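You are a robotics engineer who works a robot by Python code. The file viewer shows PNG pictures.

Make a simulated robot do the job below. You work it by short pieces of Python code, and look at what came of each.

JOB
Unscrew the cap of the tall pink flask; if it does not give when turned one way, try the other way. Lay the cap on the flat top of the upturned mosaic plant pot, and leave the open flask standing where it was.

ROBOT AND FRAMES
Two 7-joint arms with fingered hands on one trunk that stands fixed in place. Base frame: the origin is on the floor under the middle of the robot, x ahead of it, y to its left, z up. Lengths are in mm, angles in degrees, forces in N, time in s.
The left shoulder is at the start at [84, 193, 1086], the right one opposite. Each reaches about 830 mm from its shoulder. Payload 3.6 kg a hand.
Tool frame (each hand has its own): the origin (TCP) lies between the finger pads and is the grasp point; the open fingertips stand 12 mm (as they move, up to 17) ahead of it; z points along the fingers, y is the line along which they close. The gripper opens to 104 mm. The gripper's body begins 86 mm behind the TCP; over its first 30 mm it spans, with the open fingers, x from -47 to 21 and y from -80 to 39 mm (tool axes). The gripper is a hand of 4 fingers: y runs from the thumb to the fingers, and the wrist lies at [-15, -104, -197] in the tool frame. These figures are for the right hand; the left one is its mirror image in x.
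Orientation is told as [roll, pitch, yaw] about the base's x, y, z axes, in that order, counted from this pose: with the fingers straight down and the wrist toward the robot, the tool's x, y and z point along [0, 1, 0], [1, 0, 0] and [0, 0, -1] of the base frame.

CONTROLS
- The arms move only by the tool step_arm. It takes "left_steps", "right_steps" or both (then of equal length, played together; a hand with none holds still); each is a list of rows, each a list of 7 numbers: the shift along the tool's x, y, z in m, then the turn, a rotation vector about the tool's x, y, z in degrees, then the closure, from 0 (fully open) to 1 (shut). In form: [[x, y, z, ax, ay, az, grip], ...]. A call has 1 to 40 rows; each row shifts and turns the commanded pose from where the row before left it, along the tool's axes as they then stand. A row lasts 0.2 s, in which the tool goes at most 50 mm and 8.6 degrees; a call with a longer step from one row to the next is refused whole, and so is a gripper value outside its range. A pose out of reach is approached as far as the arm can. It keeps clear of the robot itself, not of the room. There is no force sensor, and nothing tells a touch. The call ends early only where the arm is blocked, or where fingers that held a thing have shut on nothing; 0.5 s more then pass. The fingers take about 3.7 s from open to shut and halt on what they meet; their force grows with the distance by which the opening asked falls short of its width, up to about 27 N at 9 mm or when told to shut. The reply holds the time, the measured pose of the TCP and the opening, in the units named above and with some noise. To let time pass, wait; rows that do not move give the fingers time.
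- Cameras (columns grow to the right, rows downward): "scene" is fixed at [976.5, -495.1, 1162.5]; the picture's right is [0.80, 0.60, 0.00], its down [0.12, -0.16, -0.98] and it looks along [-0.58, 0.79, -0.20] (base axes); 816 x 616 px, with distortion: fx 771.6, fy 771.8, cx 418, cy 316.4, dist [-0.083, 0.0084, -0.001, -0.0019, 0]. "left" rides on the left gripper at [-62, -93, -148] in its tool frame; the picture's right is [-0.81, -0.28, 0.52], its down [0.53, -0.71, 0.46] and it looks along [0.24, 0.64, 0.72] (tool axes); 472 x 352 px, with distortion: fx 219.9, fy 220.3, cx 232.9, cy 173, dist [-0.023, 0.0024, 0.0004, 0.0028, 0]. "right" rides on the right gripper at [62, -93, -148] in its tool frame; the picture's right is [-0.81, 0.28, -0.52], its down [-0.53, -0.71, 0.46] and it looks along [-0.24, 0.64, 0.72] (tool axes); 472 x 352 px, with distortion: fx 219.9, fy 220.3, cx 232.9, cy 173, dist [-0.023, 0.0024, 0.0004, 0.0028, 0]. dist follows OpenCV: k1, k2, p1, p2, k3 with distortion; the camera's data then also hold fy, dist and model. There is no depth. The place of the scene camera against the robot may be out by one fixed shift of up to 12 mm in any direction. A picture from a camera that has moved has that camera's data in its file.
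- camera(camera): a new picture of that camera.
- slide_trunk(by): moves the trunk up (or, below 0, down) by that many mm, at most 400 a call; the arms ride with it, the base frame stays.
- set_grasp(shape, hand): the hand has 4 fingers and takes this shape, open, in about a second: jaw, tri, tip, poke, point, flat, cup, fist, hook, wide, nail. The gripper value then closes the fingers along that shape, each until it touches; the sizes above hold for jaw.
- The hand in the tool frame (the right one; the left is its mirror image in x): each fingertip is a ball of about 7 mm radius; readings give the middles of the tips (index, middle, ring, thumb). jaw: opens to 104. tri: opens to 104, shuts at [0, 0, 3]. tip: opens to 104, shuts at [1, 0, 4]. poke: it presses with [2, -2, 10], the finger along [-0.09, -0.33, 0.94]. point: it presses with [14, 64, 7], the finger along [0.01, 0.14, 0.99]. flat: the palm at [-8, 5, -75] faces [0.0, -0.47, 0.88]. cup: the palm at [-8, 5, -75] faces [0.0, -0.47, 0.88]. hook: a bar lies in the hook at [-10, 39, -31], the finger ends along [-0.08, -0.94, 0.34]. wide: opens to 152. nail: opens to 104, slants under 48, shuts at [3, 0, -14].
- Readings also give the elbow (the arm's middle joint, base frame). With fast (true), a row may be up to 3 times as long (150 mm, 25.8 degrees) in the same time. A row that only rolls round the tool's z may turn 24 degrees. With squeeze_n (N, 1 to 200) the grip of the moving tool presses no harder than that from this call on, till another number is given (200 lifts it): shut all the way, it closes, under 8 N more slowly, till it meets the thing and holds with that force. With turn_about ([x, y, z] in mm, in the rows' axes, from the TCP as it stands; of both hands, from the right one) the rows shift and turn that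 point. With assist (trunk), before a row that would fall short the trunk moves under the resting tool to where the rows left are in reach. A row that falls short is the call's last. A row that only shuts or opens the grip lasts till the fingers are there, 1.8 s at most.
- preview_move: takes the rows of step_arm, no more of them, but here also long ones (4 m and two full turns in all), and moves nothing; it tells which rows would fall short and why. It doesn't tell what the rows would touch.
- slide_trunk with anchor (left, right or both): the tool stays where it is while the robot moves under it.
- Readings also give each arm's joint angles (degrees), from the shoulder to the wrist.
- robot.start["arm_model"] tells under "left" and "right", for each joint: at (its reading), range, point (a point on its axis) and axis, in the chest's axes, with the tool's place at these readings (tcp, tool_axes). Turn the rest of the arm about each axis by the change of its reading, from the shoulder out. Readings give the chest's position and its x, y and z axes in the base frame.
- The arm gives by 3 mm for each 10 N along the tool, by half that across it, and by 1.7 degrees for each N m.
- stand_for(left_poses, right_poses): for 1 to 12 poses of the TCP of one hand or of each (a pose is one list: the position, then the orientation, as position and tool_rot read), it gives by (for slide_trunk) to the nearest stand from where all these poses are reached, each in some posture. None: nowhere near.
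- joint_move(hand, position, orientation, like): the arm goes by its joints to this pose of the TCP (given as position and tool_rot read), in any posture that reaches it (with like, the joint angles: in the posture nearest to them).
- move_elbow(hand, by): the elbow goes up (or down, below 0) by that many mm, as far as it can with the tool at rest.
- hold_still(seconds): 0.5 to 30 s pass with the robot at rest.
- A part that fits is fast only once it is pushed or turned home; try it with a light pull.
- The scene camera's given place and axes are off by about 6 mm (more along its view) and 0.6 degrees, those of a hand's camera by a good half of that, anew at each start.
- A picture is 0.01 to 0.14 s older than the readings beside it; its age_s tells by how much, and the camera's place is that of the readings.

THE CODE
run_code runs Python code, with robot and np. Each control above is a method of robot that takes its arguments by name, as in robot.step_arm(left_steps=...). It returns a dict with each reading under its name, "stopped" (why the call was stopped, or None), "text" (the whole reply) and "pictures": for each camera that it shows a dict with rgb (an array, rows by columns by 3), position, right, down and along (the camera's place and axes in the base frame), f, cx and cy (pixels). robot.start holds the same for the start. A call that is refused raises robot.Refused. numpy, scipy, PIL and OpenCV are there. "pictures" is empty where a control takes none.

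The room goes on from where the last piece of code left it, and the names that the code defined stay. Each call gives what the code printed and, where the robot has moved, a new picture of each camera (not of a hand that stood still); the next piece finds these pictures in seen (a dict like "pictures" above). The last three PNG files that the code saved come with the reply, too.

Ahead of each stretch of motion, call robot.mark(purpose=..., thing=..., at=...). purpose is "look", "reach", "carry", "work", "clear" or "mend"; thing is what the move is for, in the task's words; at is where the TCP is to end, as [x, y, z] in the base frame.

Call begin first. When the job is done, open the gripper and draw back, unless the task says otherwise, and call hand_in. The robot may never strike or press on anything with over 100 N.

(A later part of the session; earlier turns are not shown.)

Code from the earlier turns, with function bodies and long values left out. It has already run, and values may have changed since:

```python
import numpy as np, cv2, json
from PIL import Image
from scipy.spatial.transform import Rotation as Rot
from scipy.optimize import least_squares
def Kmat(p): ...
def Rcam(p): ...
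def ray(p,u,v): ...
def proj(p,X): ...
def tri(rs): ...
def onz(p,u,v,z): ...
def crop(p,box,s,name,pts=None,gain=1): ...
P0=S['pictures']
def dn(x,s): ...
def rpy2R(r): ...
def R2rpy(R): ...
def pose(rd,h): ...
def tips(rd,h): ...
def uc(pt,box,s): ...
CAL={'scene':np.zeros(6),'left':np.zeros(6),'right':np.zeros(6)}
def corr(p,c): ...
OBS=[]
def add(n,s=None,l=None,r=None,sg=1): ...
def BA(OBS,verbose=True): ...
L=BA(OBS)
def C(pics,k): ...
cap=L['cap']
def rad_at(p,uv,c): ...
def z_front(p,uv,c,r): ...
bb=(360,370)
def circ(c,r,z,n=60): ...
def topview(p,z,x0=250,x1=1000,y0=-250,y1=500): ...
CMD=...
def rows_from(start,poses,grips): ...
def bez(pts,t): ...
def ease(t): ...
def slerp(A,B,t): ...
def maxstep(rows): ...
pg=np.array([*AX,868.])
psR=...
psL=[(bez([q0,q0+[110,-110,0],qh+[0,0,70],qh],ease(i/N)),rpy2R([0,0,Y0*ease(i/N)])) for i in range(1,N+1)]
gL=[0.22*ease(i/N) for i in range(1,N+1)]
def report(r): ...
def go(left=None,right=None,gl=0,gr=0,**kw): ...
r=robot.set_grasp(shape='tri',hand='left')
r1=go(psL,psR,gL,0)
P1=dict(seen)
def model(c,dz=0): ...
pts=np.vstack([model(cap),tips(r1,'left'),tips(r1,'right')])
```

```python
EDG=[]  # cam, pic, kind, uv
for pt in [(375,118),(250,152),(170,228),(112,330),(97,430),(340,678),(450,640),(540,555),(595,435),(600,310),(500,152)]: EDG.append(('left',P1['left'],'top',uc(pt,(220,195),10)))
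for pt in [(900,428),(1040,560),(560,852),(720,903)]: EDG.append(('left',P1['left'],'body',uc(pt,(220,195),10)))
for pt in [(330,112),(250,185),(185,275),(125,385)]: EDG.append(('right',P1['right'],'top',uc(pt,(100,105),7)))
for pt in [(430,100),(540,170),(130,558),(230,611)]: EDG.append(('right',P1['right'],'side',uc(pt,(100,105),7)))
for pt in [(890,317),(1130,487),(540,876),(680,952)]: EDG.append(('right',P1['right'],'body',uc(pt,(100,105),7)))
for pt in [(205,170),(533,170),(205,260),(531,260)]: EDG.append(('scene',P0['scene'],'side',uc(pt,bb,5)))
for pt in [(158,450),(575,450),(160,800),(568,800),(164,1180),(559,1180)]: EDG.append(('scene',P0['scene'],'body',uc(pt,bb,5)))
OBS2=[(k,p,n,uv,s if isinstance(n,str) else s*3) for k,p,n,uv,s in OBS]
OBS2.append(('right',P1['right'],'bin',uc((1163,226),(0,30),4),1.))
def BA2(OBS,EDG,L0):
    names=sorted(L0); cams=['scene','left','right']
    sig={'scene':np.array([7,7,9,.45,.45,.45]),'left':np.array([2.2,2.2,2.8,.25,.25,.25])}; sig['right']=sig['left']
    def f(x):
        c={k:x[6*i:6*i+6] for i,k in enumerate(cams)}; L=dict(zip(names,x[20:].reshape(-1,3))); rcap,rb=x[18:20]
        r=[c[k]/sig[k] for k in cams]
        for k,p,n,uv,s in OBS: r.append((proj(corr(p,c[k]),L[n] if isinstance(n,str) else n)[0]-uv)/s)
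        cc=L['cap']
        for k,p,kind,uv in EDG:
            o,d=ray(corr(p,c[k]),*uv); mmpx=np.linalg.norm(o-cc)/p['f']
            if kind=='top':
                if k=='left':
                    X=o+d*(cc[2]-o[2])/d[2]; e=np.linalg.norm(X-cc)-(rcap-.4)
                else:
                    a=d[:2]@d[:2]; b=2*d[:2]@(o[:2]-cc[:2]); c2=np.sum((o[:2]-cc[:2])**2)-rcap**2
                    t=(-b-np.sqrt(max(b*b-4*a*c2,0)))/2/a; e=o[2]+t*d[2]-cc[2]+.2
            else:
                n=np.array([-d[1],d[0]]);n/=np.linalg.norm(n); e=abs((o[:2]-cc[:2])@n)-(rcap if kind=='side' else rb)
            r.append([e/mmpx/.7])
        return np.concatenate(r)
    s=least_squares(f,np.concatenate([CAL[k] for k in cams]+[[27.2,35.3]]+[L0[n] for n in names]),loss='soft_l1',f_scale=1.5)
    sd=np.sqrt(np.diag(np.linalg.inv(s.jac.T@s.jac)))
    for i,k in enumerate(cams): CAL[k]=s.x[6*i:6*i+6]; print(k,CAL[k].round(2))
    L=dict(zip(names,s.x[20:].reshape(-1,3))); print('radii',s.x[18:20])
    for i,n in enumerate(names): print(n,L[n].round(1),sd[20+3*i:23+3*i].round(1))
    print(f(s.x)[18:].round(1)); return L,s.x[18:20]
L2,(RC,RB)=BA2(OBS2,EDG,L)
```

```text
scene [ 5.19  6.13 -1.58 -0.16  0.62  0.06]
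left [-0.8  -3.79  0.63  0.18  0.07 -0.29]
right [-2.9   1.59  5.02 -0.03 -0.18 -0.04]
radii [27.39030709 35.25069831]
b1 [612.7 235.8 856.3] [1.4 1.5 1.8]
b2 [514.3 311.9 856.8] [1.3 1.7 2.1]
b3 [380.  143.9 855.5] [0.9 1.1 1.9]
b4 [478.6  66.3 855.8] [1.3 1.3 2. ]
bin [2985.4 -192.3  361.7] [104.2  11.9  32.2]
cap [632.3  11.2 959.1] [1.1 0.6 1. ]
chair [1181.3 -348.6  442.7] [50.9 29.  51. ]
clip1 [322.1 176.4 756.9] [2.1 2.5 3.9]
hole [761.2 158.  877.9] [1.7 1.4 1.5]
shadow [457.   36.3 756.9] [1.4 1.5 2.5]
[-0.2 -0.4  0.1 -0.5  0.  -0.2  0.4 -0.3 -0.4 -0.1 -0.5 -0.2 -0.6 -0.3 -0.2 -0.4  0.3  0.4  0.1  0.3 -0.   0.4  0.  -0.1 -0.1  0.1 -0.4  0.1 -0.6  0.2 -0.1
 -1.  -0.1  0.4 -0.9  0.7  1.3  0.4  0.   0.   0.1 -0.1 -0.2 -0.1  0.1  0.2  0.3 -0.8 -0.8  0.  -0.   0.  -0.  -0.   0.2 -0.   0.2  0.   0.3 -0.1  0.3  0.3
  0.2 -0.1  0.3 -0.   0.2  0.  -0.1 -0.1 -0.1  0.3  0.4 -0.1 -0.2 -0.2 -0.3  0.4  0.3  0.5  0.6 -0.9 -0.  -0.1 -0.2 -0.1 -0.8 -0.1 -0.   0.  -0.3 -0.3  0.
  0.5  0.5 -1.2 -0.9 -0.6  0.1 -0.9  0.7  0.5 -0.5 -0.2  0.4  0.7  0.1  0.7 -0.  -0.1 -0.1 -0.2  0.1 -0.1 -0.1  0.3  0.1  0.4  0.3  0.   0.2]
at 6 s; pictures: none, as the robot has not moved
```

```python
cap=L2['cap'].copy(); hole=L2['hole'].copy(); AX=cap[:2].copy()
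p0,Rg=CMD['right']; pg=np.array([*AX,868.])+Rg[:,2]*2+[0.5,0,0]
q0,Q=CMD['left']; qg=np.array([*AX,951.5]); N=9
psR=[(p0+(pg-p0)*ease(i/3),Rg) for i in range(1,N+1)]
psL=[(np.array([*(q0+(qg-q0)*ease(i/4))[:2],(q0+(qg-q0)*ease(i/8))[2]]),Q) for i in range(1,N+1)]
robot.mark(purpose='reach',thing='tall pink flask and its cap',at=[float(x) for x in qg.round(1)])
r2=go(psL,psR,[.22+.14*ease(i/N) for i in range(1,N+1)],[.08,.16,.24,1,1,1,1,1,1])
```

```text
stopped None t 8.4 chest [67.8, -0.2, 1097.0]
left [632.5, 9.7, 950.9] [0.1, -0.1, -79.7] w 65.0 | err [ 0.2 -1.5 -0.6] [-0.08 -0.12  0.3 ]
   tips [[-9.1, 40.1, 3.2], [9.2, 40.7, 4.4], [25.1, -6.2, -54.3], [-0.5, -40.9, 1.6]] j [116.7, 16.4, -60.7, 57.6, 93.9, -81.2, -41.4] elbow [391.5, 255.7, 1066.1]
right [634.5, 13.8, 868.0] [89.8, 0.0, -24.9] w 56.5 | err [0.8 0.7 0. ] [-0.18  0.08  0.1 ]
   tips [[5.8, 34.7, 4.4], [-10.8, 35.1, 3.5], [-28.5, 35.6, -0.3], [-0.1, -40.9, 2.9]] j [50.1, 10.9, -24.6, 96.2, -157.4, 16.8, -95.3] elbow [198.7, -238.3, 795.7]
at 8 s; pictures: scene, right, left
```

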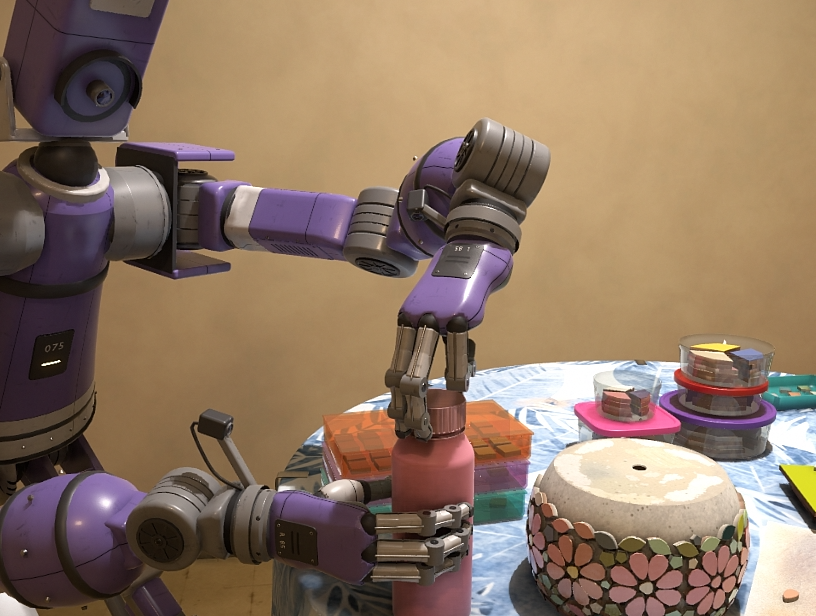

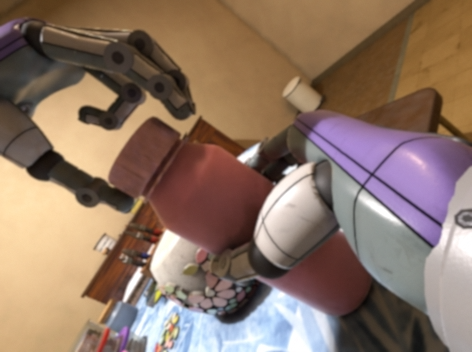

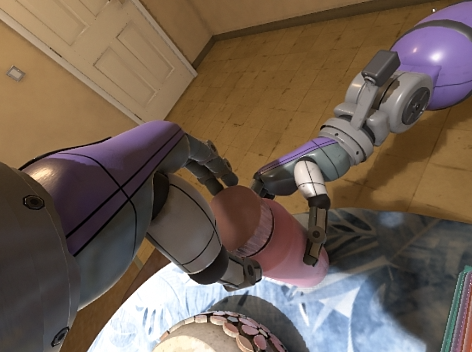

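```python
P2=dict(seen)
def model(c,dz=0): return np.vstack([circ(c,RC,cap[2]+dz),circ(c,RC,cap[2]-21+dz),circ(c,RB,910),circ(c,RB,840),circ(c,RB,764)])
def views(P,r,c=None,dz=0,ov=True):
    pts=np.vstack([model(AX if c is None else c,dz),tips(r,'left'),tips(r,'right')])
    crop(P['scene'],(360,350,510,616),5,'a.png',proj(C(P,'scene'),pts) if ov else None,1.2)
    crop(P['left'],(170,140,350,310),6,'b.png',proj(C(P,'left'),pts) if ov else None,1.3)
    crop(P['right'],(70,80,290,290),5,'c.png',proj(C(P,'right'),pts) if ov else None,1.3)
views(P2,r2)
```

```text
at 8 s; pictures: a.png, b.png, c.png
```

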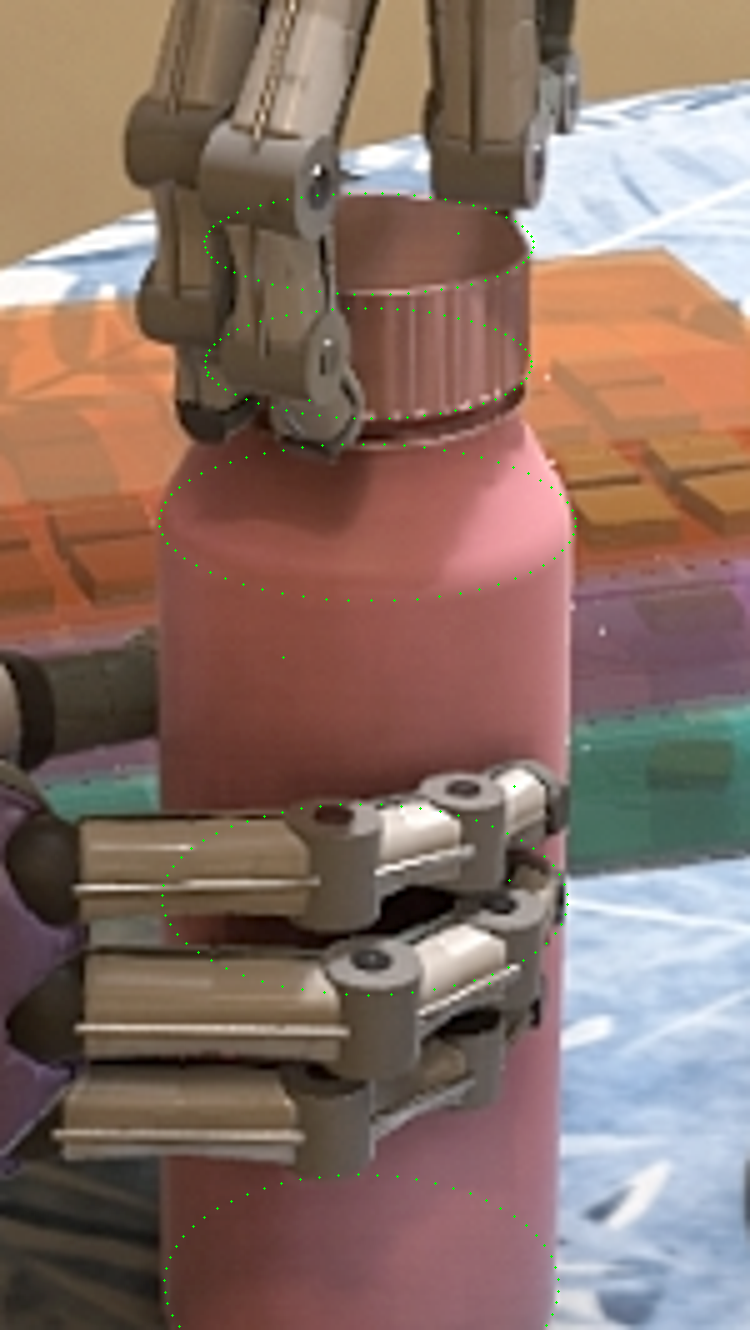

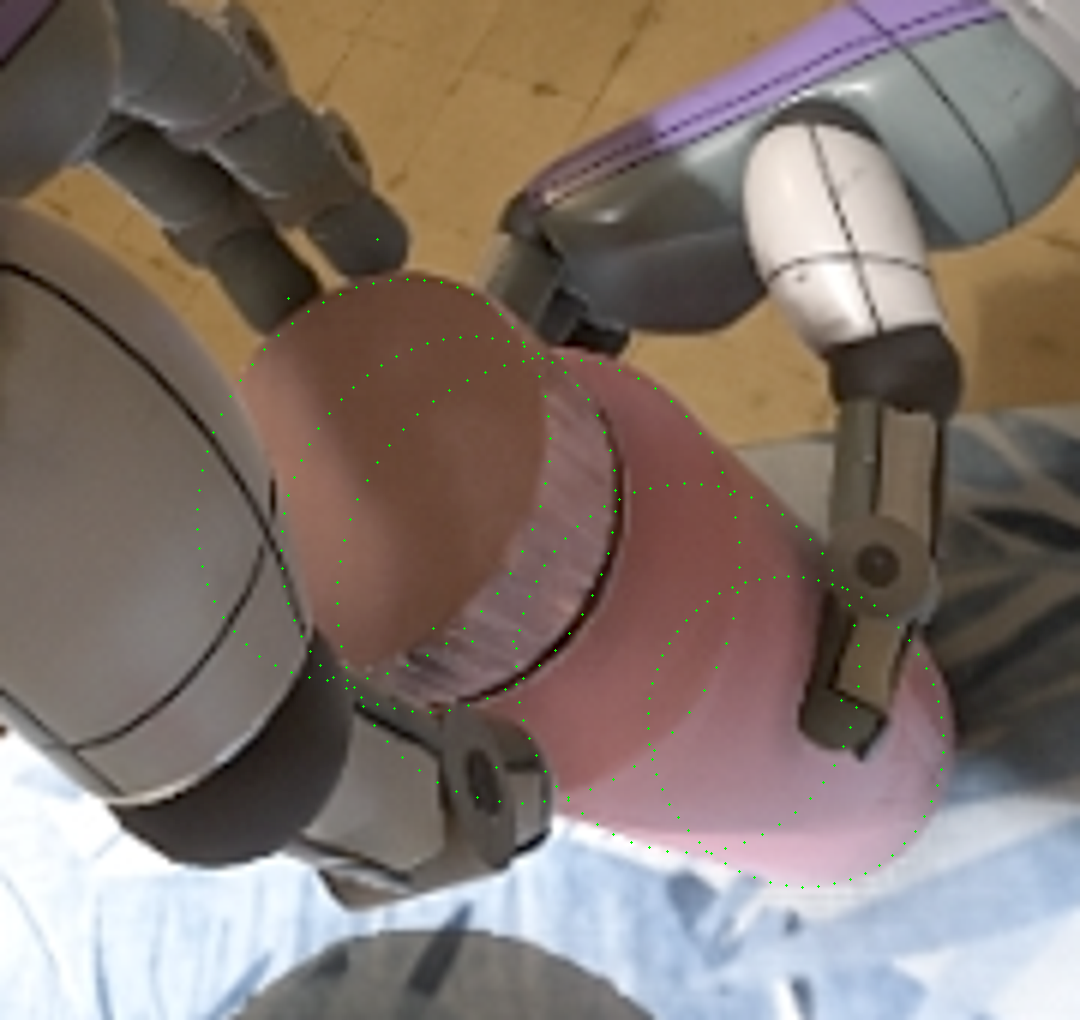

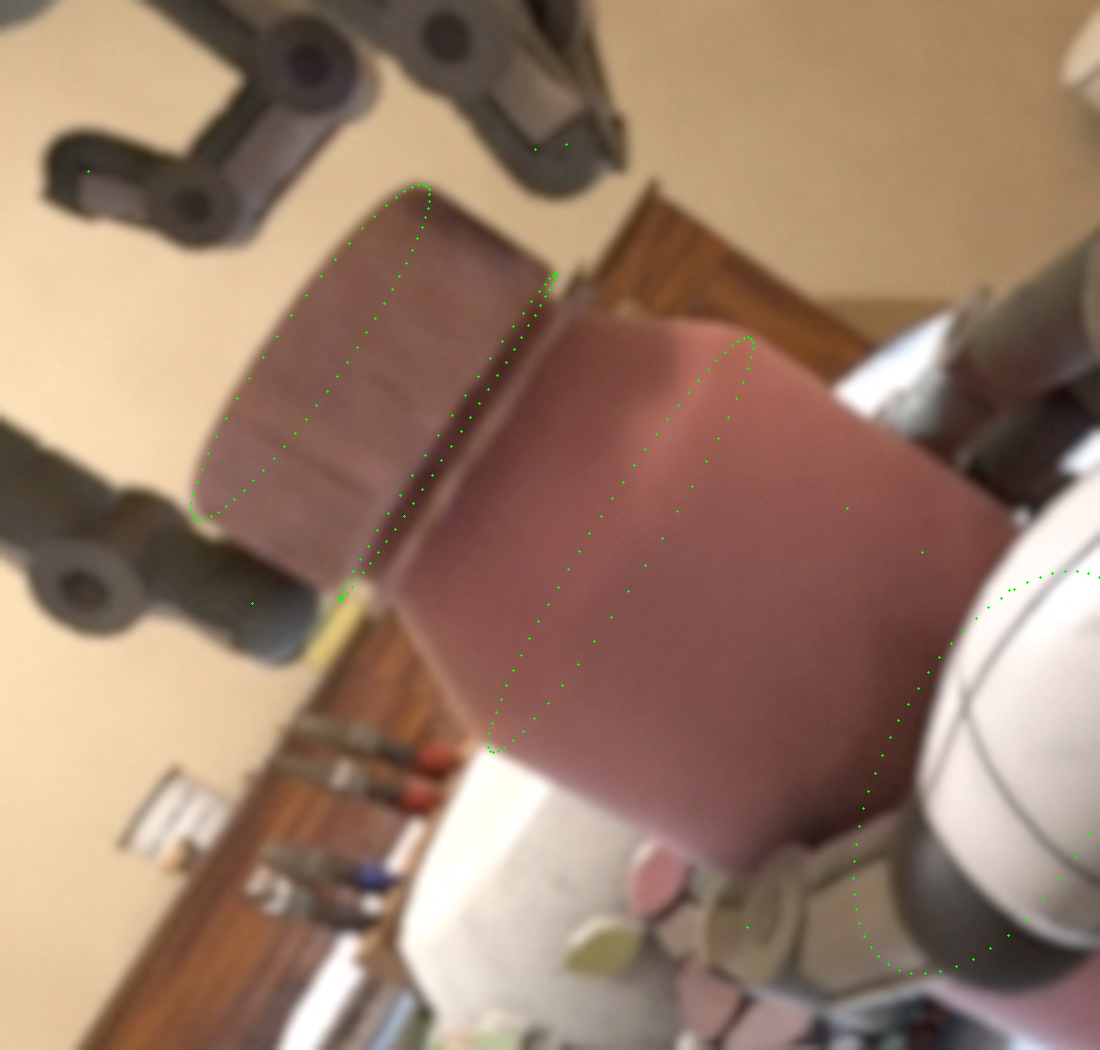

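```python
robot.mark(purpose='work',thing='cap of the tall pink flask',at=[float(x) for x in qg.round(1)])
r3=go([CMD['left']],None,1)
P3={k:robot.camera(camera=k)['pictures'][k] for k in('scene','left','right')}
YAW=-80.
def turn(y1,n,dz=0,g=1,**kw):
    global YAW
    q,_=CMD['left']; y0=YAW
    w=np.ones(n); 
    if n>3: w[0]=w[-1]=.5
    s=np.cumsum(w)/w.sum()
    r=go([(q+[0,0,dz*t],rpy2R([0,0,y0+(y1-y0)*t])) for t in s],None,g,**kw); YAW=y1; return r
r4=turn(-50,5)
P4={k:robot.camera(camera=k)['pictures'][k] for k in('scene','left','right')}
def compare(Ps):
    for k,box,s,nm in(('scene',(375,365,495,475),6,'a.png'),('left',(190,160,310,280),6,'b.png'),('right',(90,95,230,235),5,'c.png')):
        ims=[]
        for P in Ps:
            im=Image.fromarray(P[k]['rgb']).crop(box); a=np.array(im.resize((im.width*s,im.height*s),Image.BICUBIC)); ims.append((255*(a/255.)**(1/1.3)).astype(np.uint8))
        Image.fromarray(np.hstack(ims)).save(nm)
compare([P3,P4])
```

```text
stopped None t 10.3 chest [67.8, -0.3, 1097.0]
left [632.4, 9.5, 951.1] [0.1, -0.2, -79.8] w 39.9 | err [ 0.1 -1.7 -0.4] [-0.18 -0.13  0.2 ]
   tips [[-8.4, 28.6, 3.9], [8.8, 25.6, 3.9], [24.2, -7.3, -62.2], [0.5, -32.6, 3.1]] j [116.7, 16.3, -60.7, 57.6, 94.0, -81.2, -41.5] elbow [391.5, 255.7, 1066.1]
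right [634.5, 13.9, 868.0] [89.8, 0.0, -24.9] w 56.2 | err [0.8 0.8 0. ] [-0.18  0.08  0.1 ]
   tips [[5.3, 34.4, 3.5], [-10.8, 35.1, 3.5], [-28.5, 35.6, -0.3], [-0.1, -40.9, 2.9]] j [50.1, 11.0, -24.7, 96.2, -157.3, 16.8, -95.2] elbow [198.7, -238.3, 795.7]
stopped None t 12.0 chest [67.8, -0.2, 1096.9]
left [632.5, 7.5, 952.5] [-0.3, -0.7, -51.2] w 37.6 | err [ 0.2 -3.7  1. ] [-0.73 -0.21 -1.2 ]
   tips [[-8.4, 28.6, 3.9], [7.6, 25.5, 4.7], [24.7, -3.9, -65.2], [-3.1, -33.0, 3.1]] j [116.3, 23.6, -66.0, 77.3, 79.2, -71.1, -0.8] elbow [379.9, 292.9, 1059.4]
right [633.6, 16.6, 867.6] [90.2, 0.0, -23.8] w 49.0 | err [-0.1  3.5 -0.4] [ 0.18 -0.08  1.2 ]
   tips [[6.2, 31.4, 4.3], [-9.8, 31.1, 2.8], [-26.9, 32.7, 0.8], [-1.5, -32.8, 1.9]] j [50.9, 12.1, -25.9, 95.7, -155.7, 15.9, -95.0] elbow [198.0, -244.3, 801.1]
at 12 s; pictures: scene, right, left, a.png, b.png, c.png
```

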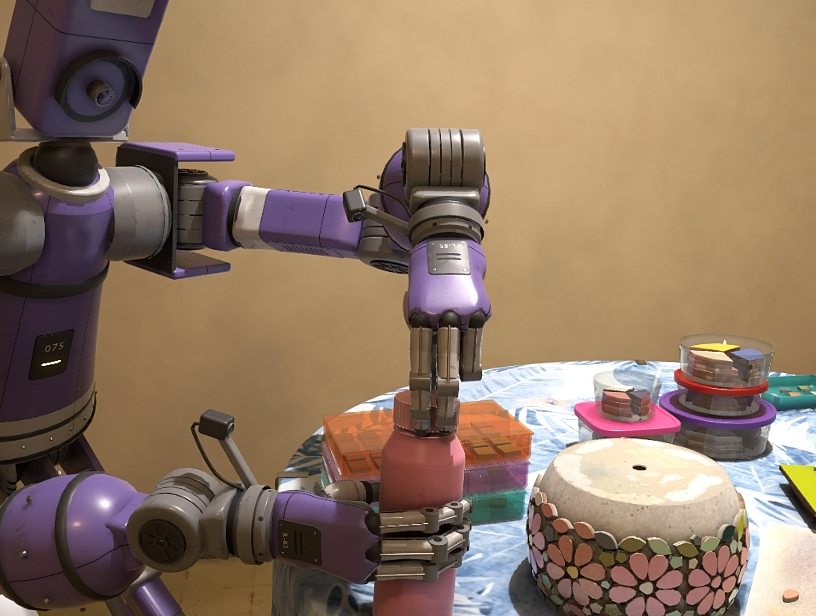

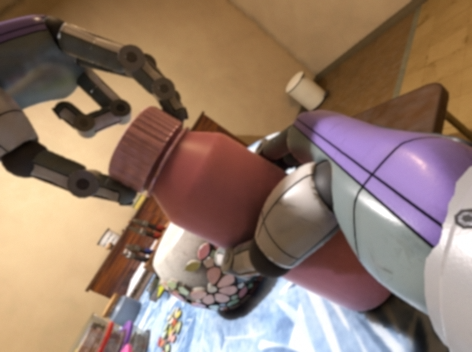

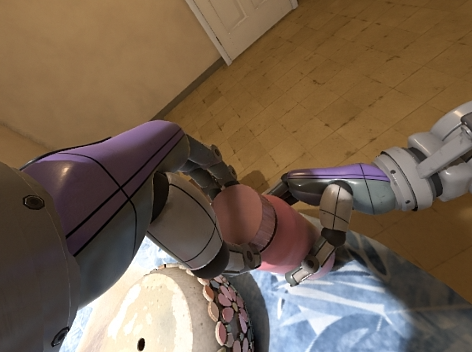

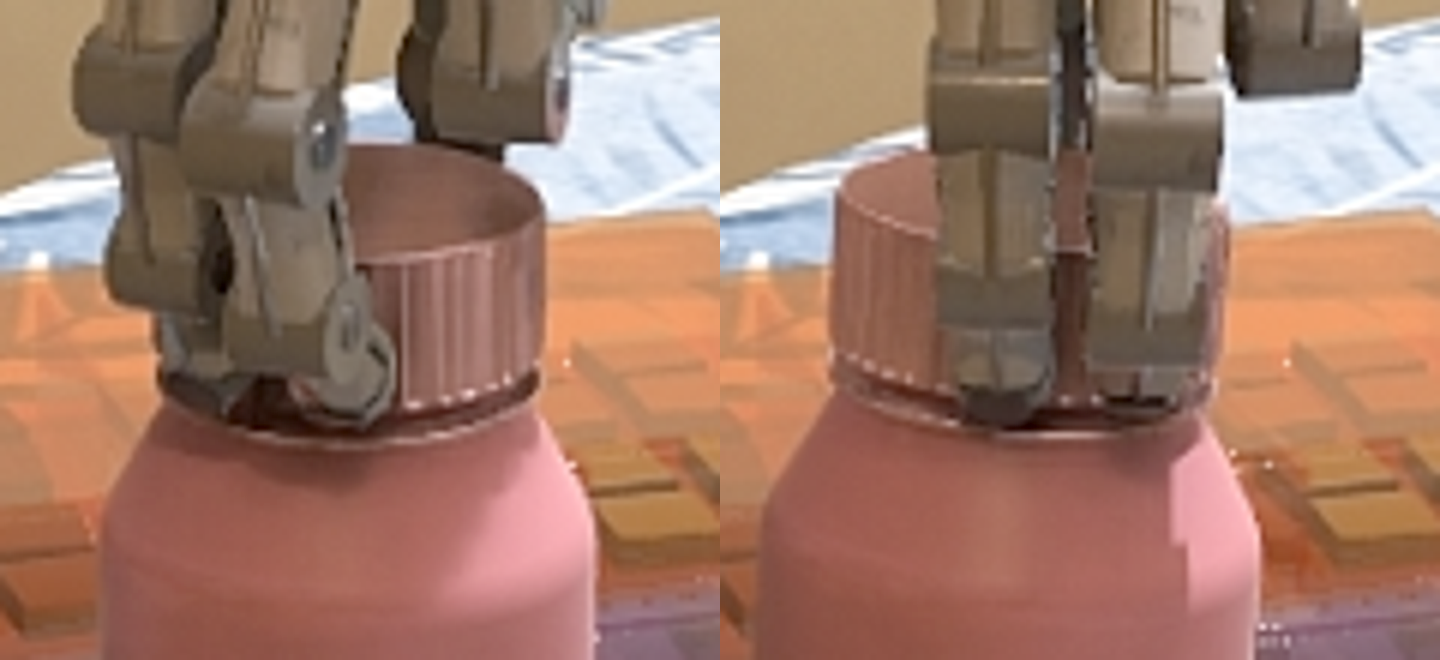

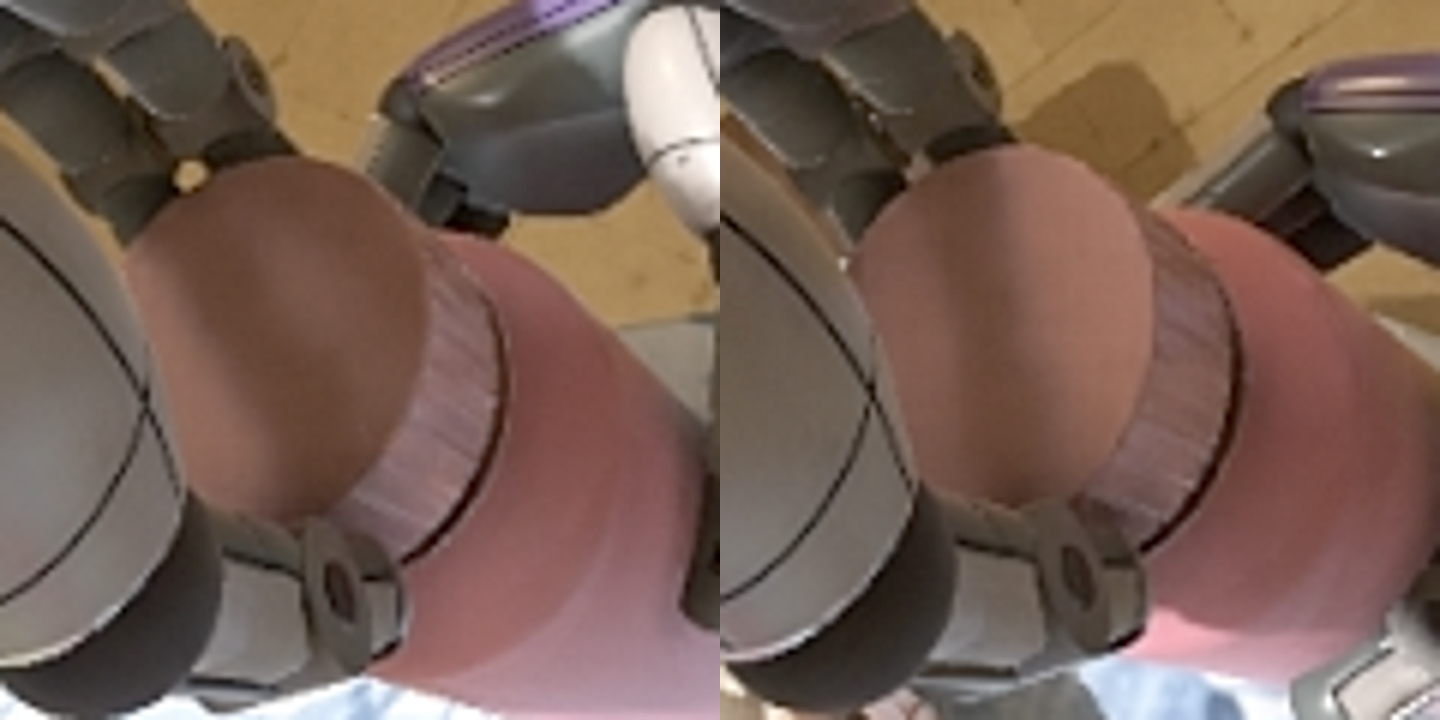

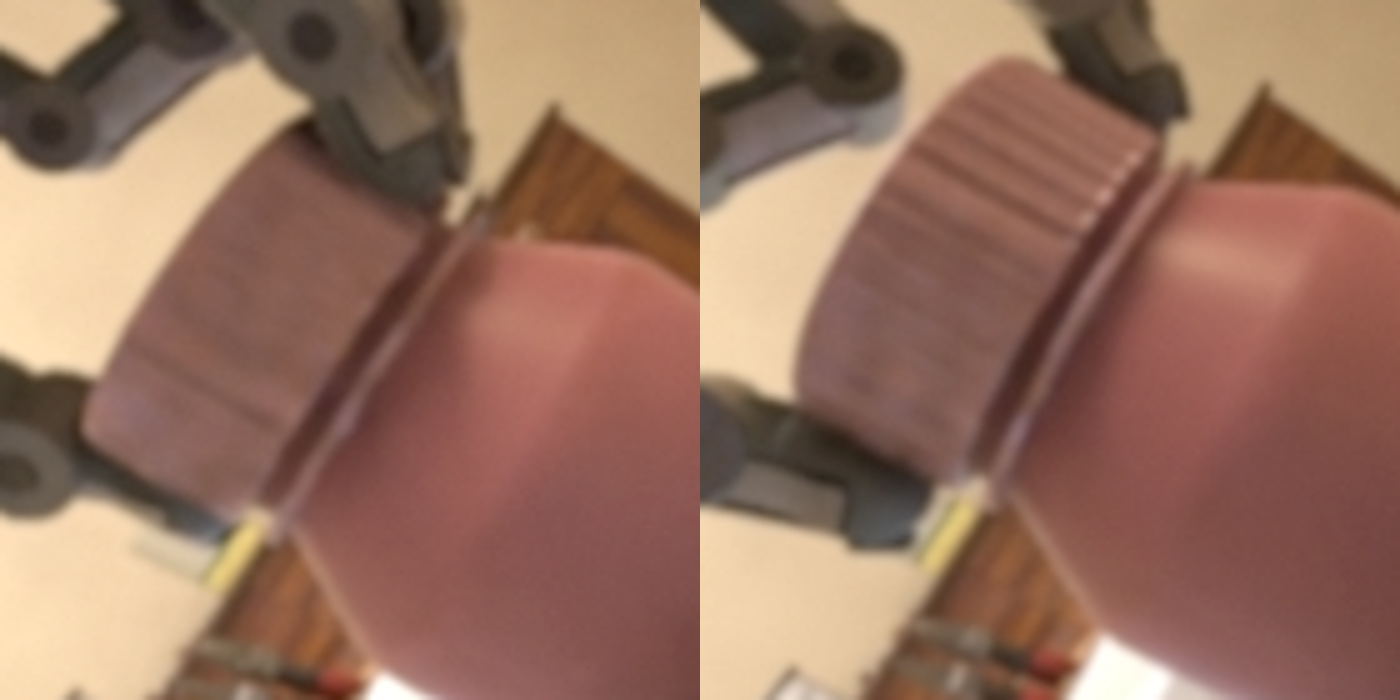

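```python
views(P4,r4)
```

```text
at 12 s; pictures: a.png, b.png, c.png
```

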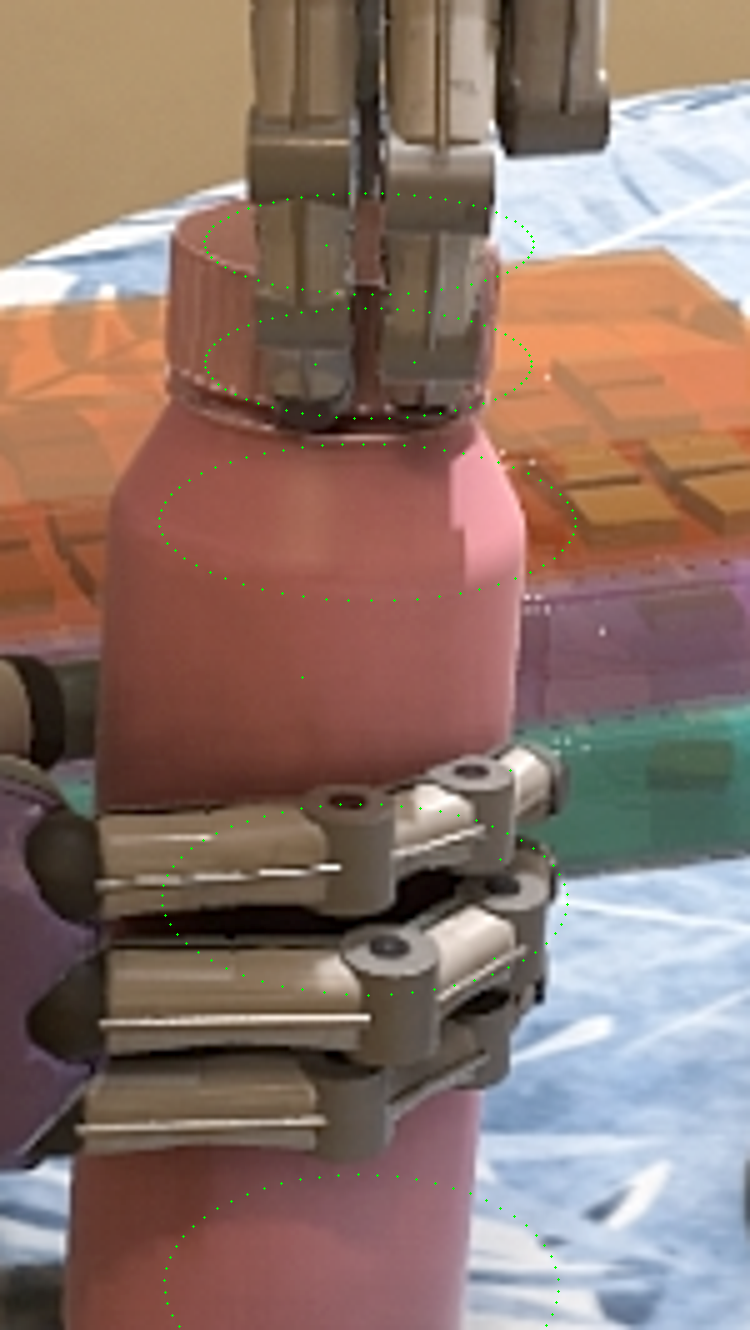

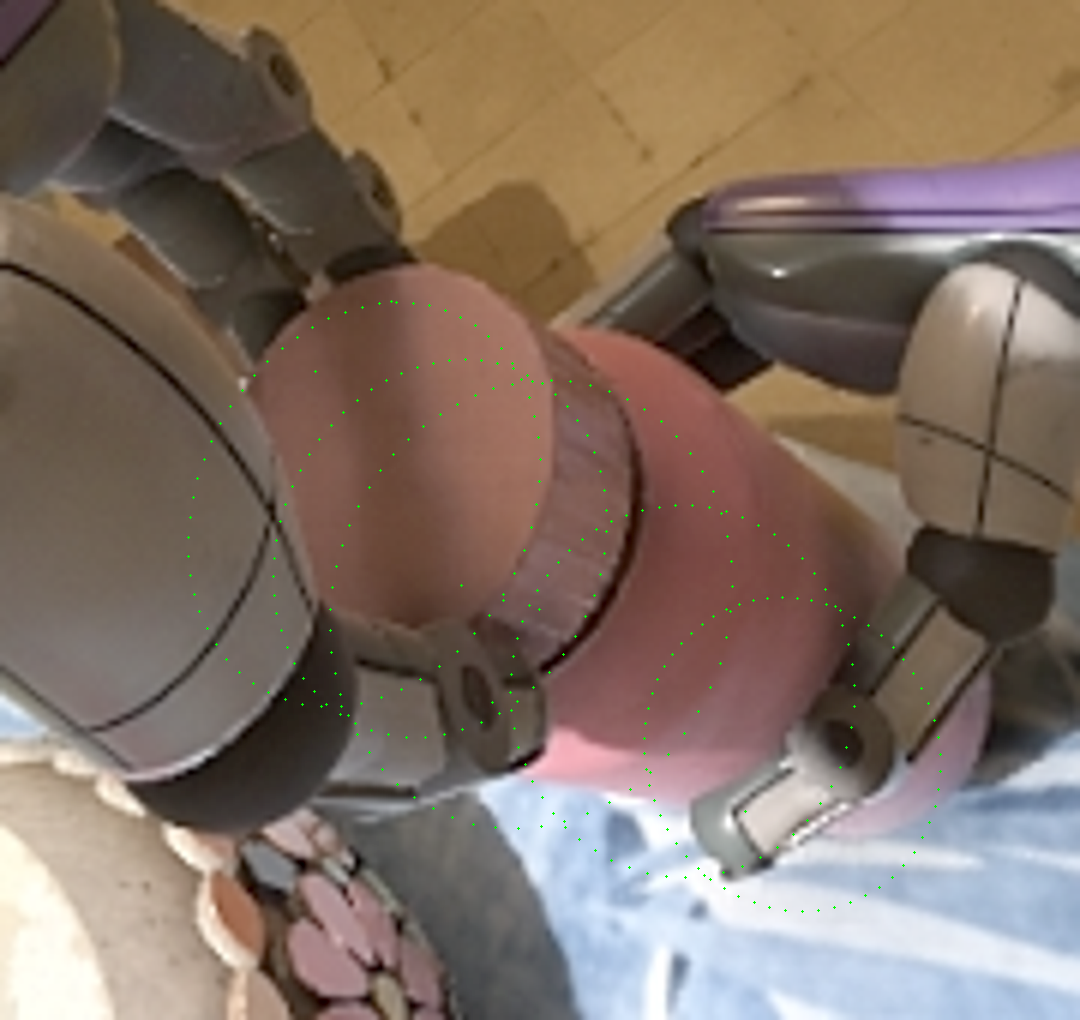

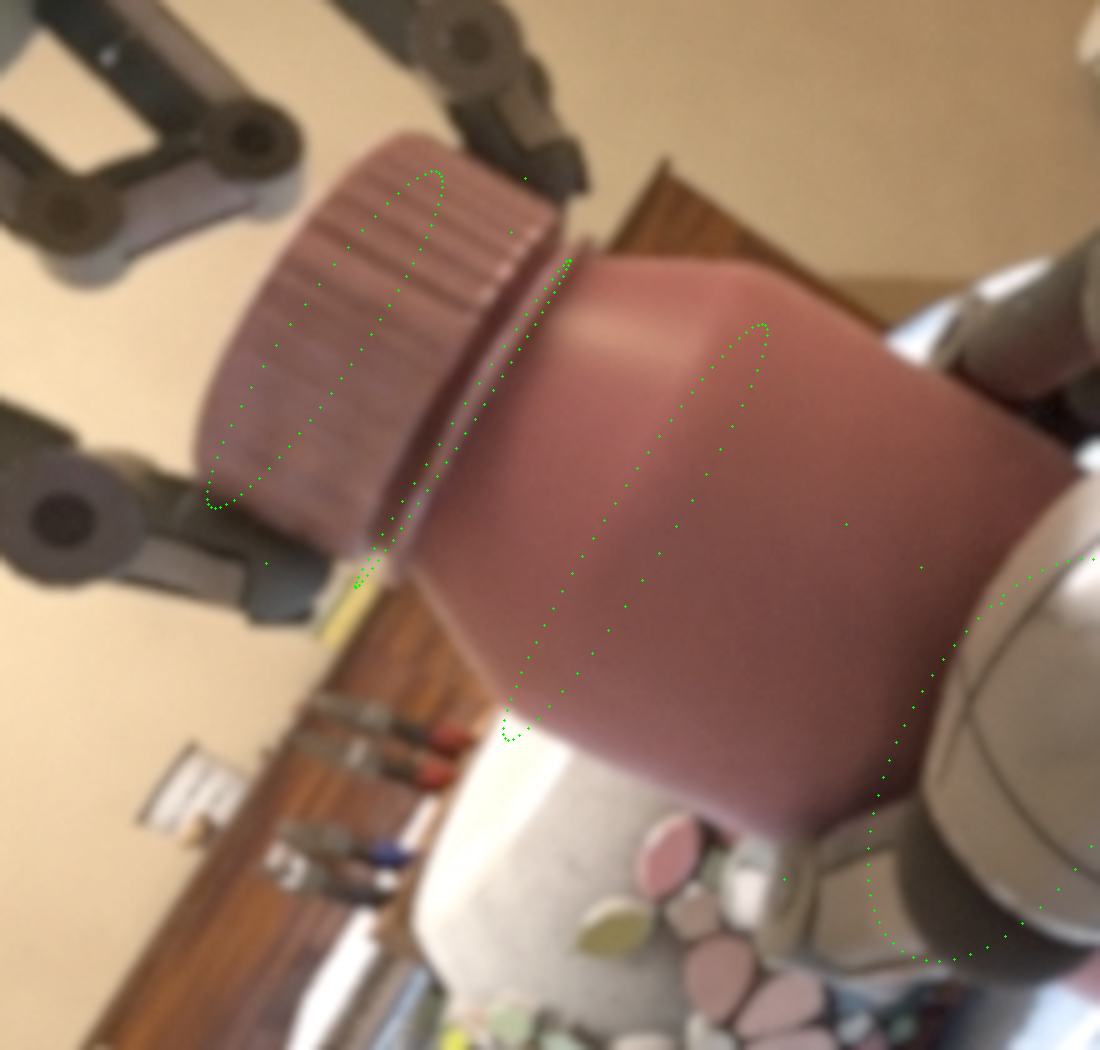

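```python
BOX={'scene':((360,350),5),'left':((170,140),6),'right':((70,80),5)}
def fitflask(P,D,x0=None):
    E=[(k,kind,ray(C(P,k),*uc(pt,*BOX[k]))) for (k,kind),pts in D.items() for pt in pts]
    def f(x):
        c=x[:3]; a=np.array([x[3],x[4],1]); a/=np.linalg.norm(a); r=[]
        for k,kind,(o,d) in E:
            if kind=='top':
                if k!='right':
                    X=o+d*((c-o)@a)/(d@a); r.append(np.linalg.norm(X-c)-(RC-.4))
                else:
                    dp=d-a*(d@a); op=(o-c)-a*((o-c)@a); A=dp@dp;b=2*dp@op;c2=op@op-RC**2
                    t=(-b-np.sqrt(max(b*b-4*A*c2,0)))/2/A; r.append((o+t*d-c)@a+.2)
            else:
                n=np.cross(d,a); n/=np.linalg.norm(n); r.append(abs((o-c)@n)-(RC if kind=='side' else RB))
        r.append((c[2]-cap[2])*.01)
        return np.array(r)
    s=least_squares(f,[*cap,0,0] if x0 is None else x0); x=s.x; a=np.array([x[3],x[4],1]); a/=np.linalg.norm(a)
    print('top',x[:3].round(1),'lean',np.degrees(x[3:]).round(2),'at hand',(x[:3]-a*91).round(1),'foot',(x[:3]-a*202).round(1),'res',s.fun.round(1)); return x[:3],a
c4,a4=fitflask(P4,{('scene','body'):[(106,560),(95,790),(70,1180),(63,1310),(524,560),(516,730),(479,1120),(466,1310)],
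('scene','side'):[(170,260),(167,360),(500,280),(495,370)],
('right','body'):[(800,283),(1060,452),(540,728),(690,805)],('right','side'):[(450,143),(540,195),(240,515),(320,555)],('right','top'):[(300,225),(225,350)],
('left','top'):[(420,263),(300,318),(520,320),(553,430),(520,555),(470,620)],('left','body'):[(780,437),(895,555),(600,790),(680,806)]})
p,R=pose(r4,'right'); print('in right tool',((c4-a4*91-p)@R).round(1))
p,R=pose(r4,'left'); print('in left tool',((c4-a4*11-p)@R).round(1))
# table edge near the flask
for pt in [(580,290),(570,380),(535,450),(480,520),(400,600),(330,645)]: print(onz(C(P0,'right'),*dn(pt,3),757).round(0))
```

```text
top [629.5   6.3 961.4] lean [1.5  3.75] at hand [627.1   0.4 870.6] foot [624.2  -6.9 759.9] res [ 0.1 -0.2  0.5  0.5 -0.3  0.6 -0.5 -0.1  0.1 -0.4  0.   0.3  1.1  0.2 -0.3 -0.2  0.5  0.8  1.1  0.9  0.3  0.3 -0.1 -1.1 -0.5 -0.4 -0.2  0.1  1.1 -2.4 -0.4
 -0.5  0. ]
in right tool [  3.1   0.6 -17.5]
in left tool [-3.8 -0.6  2.1]
[994. -17. 757.]
[864. -66. 757.]
[761. -76. 757.]
[665. -70. 757.]
[570. -55. 757.]
[518. -34. 757.]
at 12 s; pictures: none, as the robot has not moved
```

```python
robot.mark(purpose='work',thing='cap of the tall pink flask',at=[float(x) for x in qg.round(1)])
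p0,Rg=CMD['right']; q,_=CMD['left']
ys=[-53,-57,-62,-68,-74,-80,-83]
psL=[(q,rpy2R([0,0,y])) for y in ys]
psR=[(p0+np.array([3.2,10,0])*ease((i+1)/4),Rg) for i in range(len(ys))]
r5=go(psL,psR,1,1); YAW=ys[-1]
def snap(): return {k:robot.camera(camera=k)['pictures'][k] for k in('scene','left','right')}
P5=snap(); views(P5,r5)
```

```text
stopped None t 13.9 chest [67.8, -0.2, 1096.9]
left [632.9, 7.1, 952.6] [-0.1, -0.7, -82.3] w 38.3 | err [ 0.6 -4.1  1.1] [-0.71  0.01  0.7 ]
   tips [[-7.5, 29.8, 4.5], [10.0, 24.4, 4.3], [24.7, -3.9, -65.2], [-9.8, -30.6, 2.7]] j [117.0, 15.2, -60.2, 55.2, 95.2, -82.4, -45.0] elbow [393.4, 248.2, 1067.7]
right [636.0, 26.2, 866.7] [90.2, -0.1, -25.9] w 46.6 | err [-0.9  3.1 -1.3] [ 0.14 -0.18 -0.9 ]
   tips [[4.8, 27.2, 2.7], [-11.1, 25.7, 2.1], [-27.3, 27.2, -0.2], [0.7, -30.7, 2.0]] j [49.7, 7.3, -23.7, 95.0, -160.1, 16.7, -96.0] elbow [196.9, -221.8, 794.3]
at 14 s; pictures: scene, right, left, a.png, b.png, c.png
```

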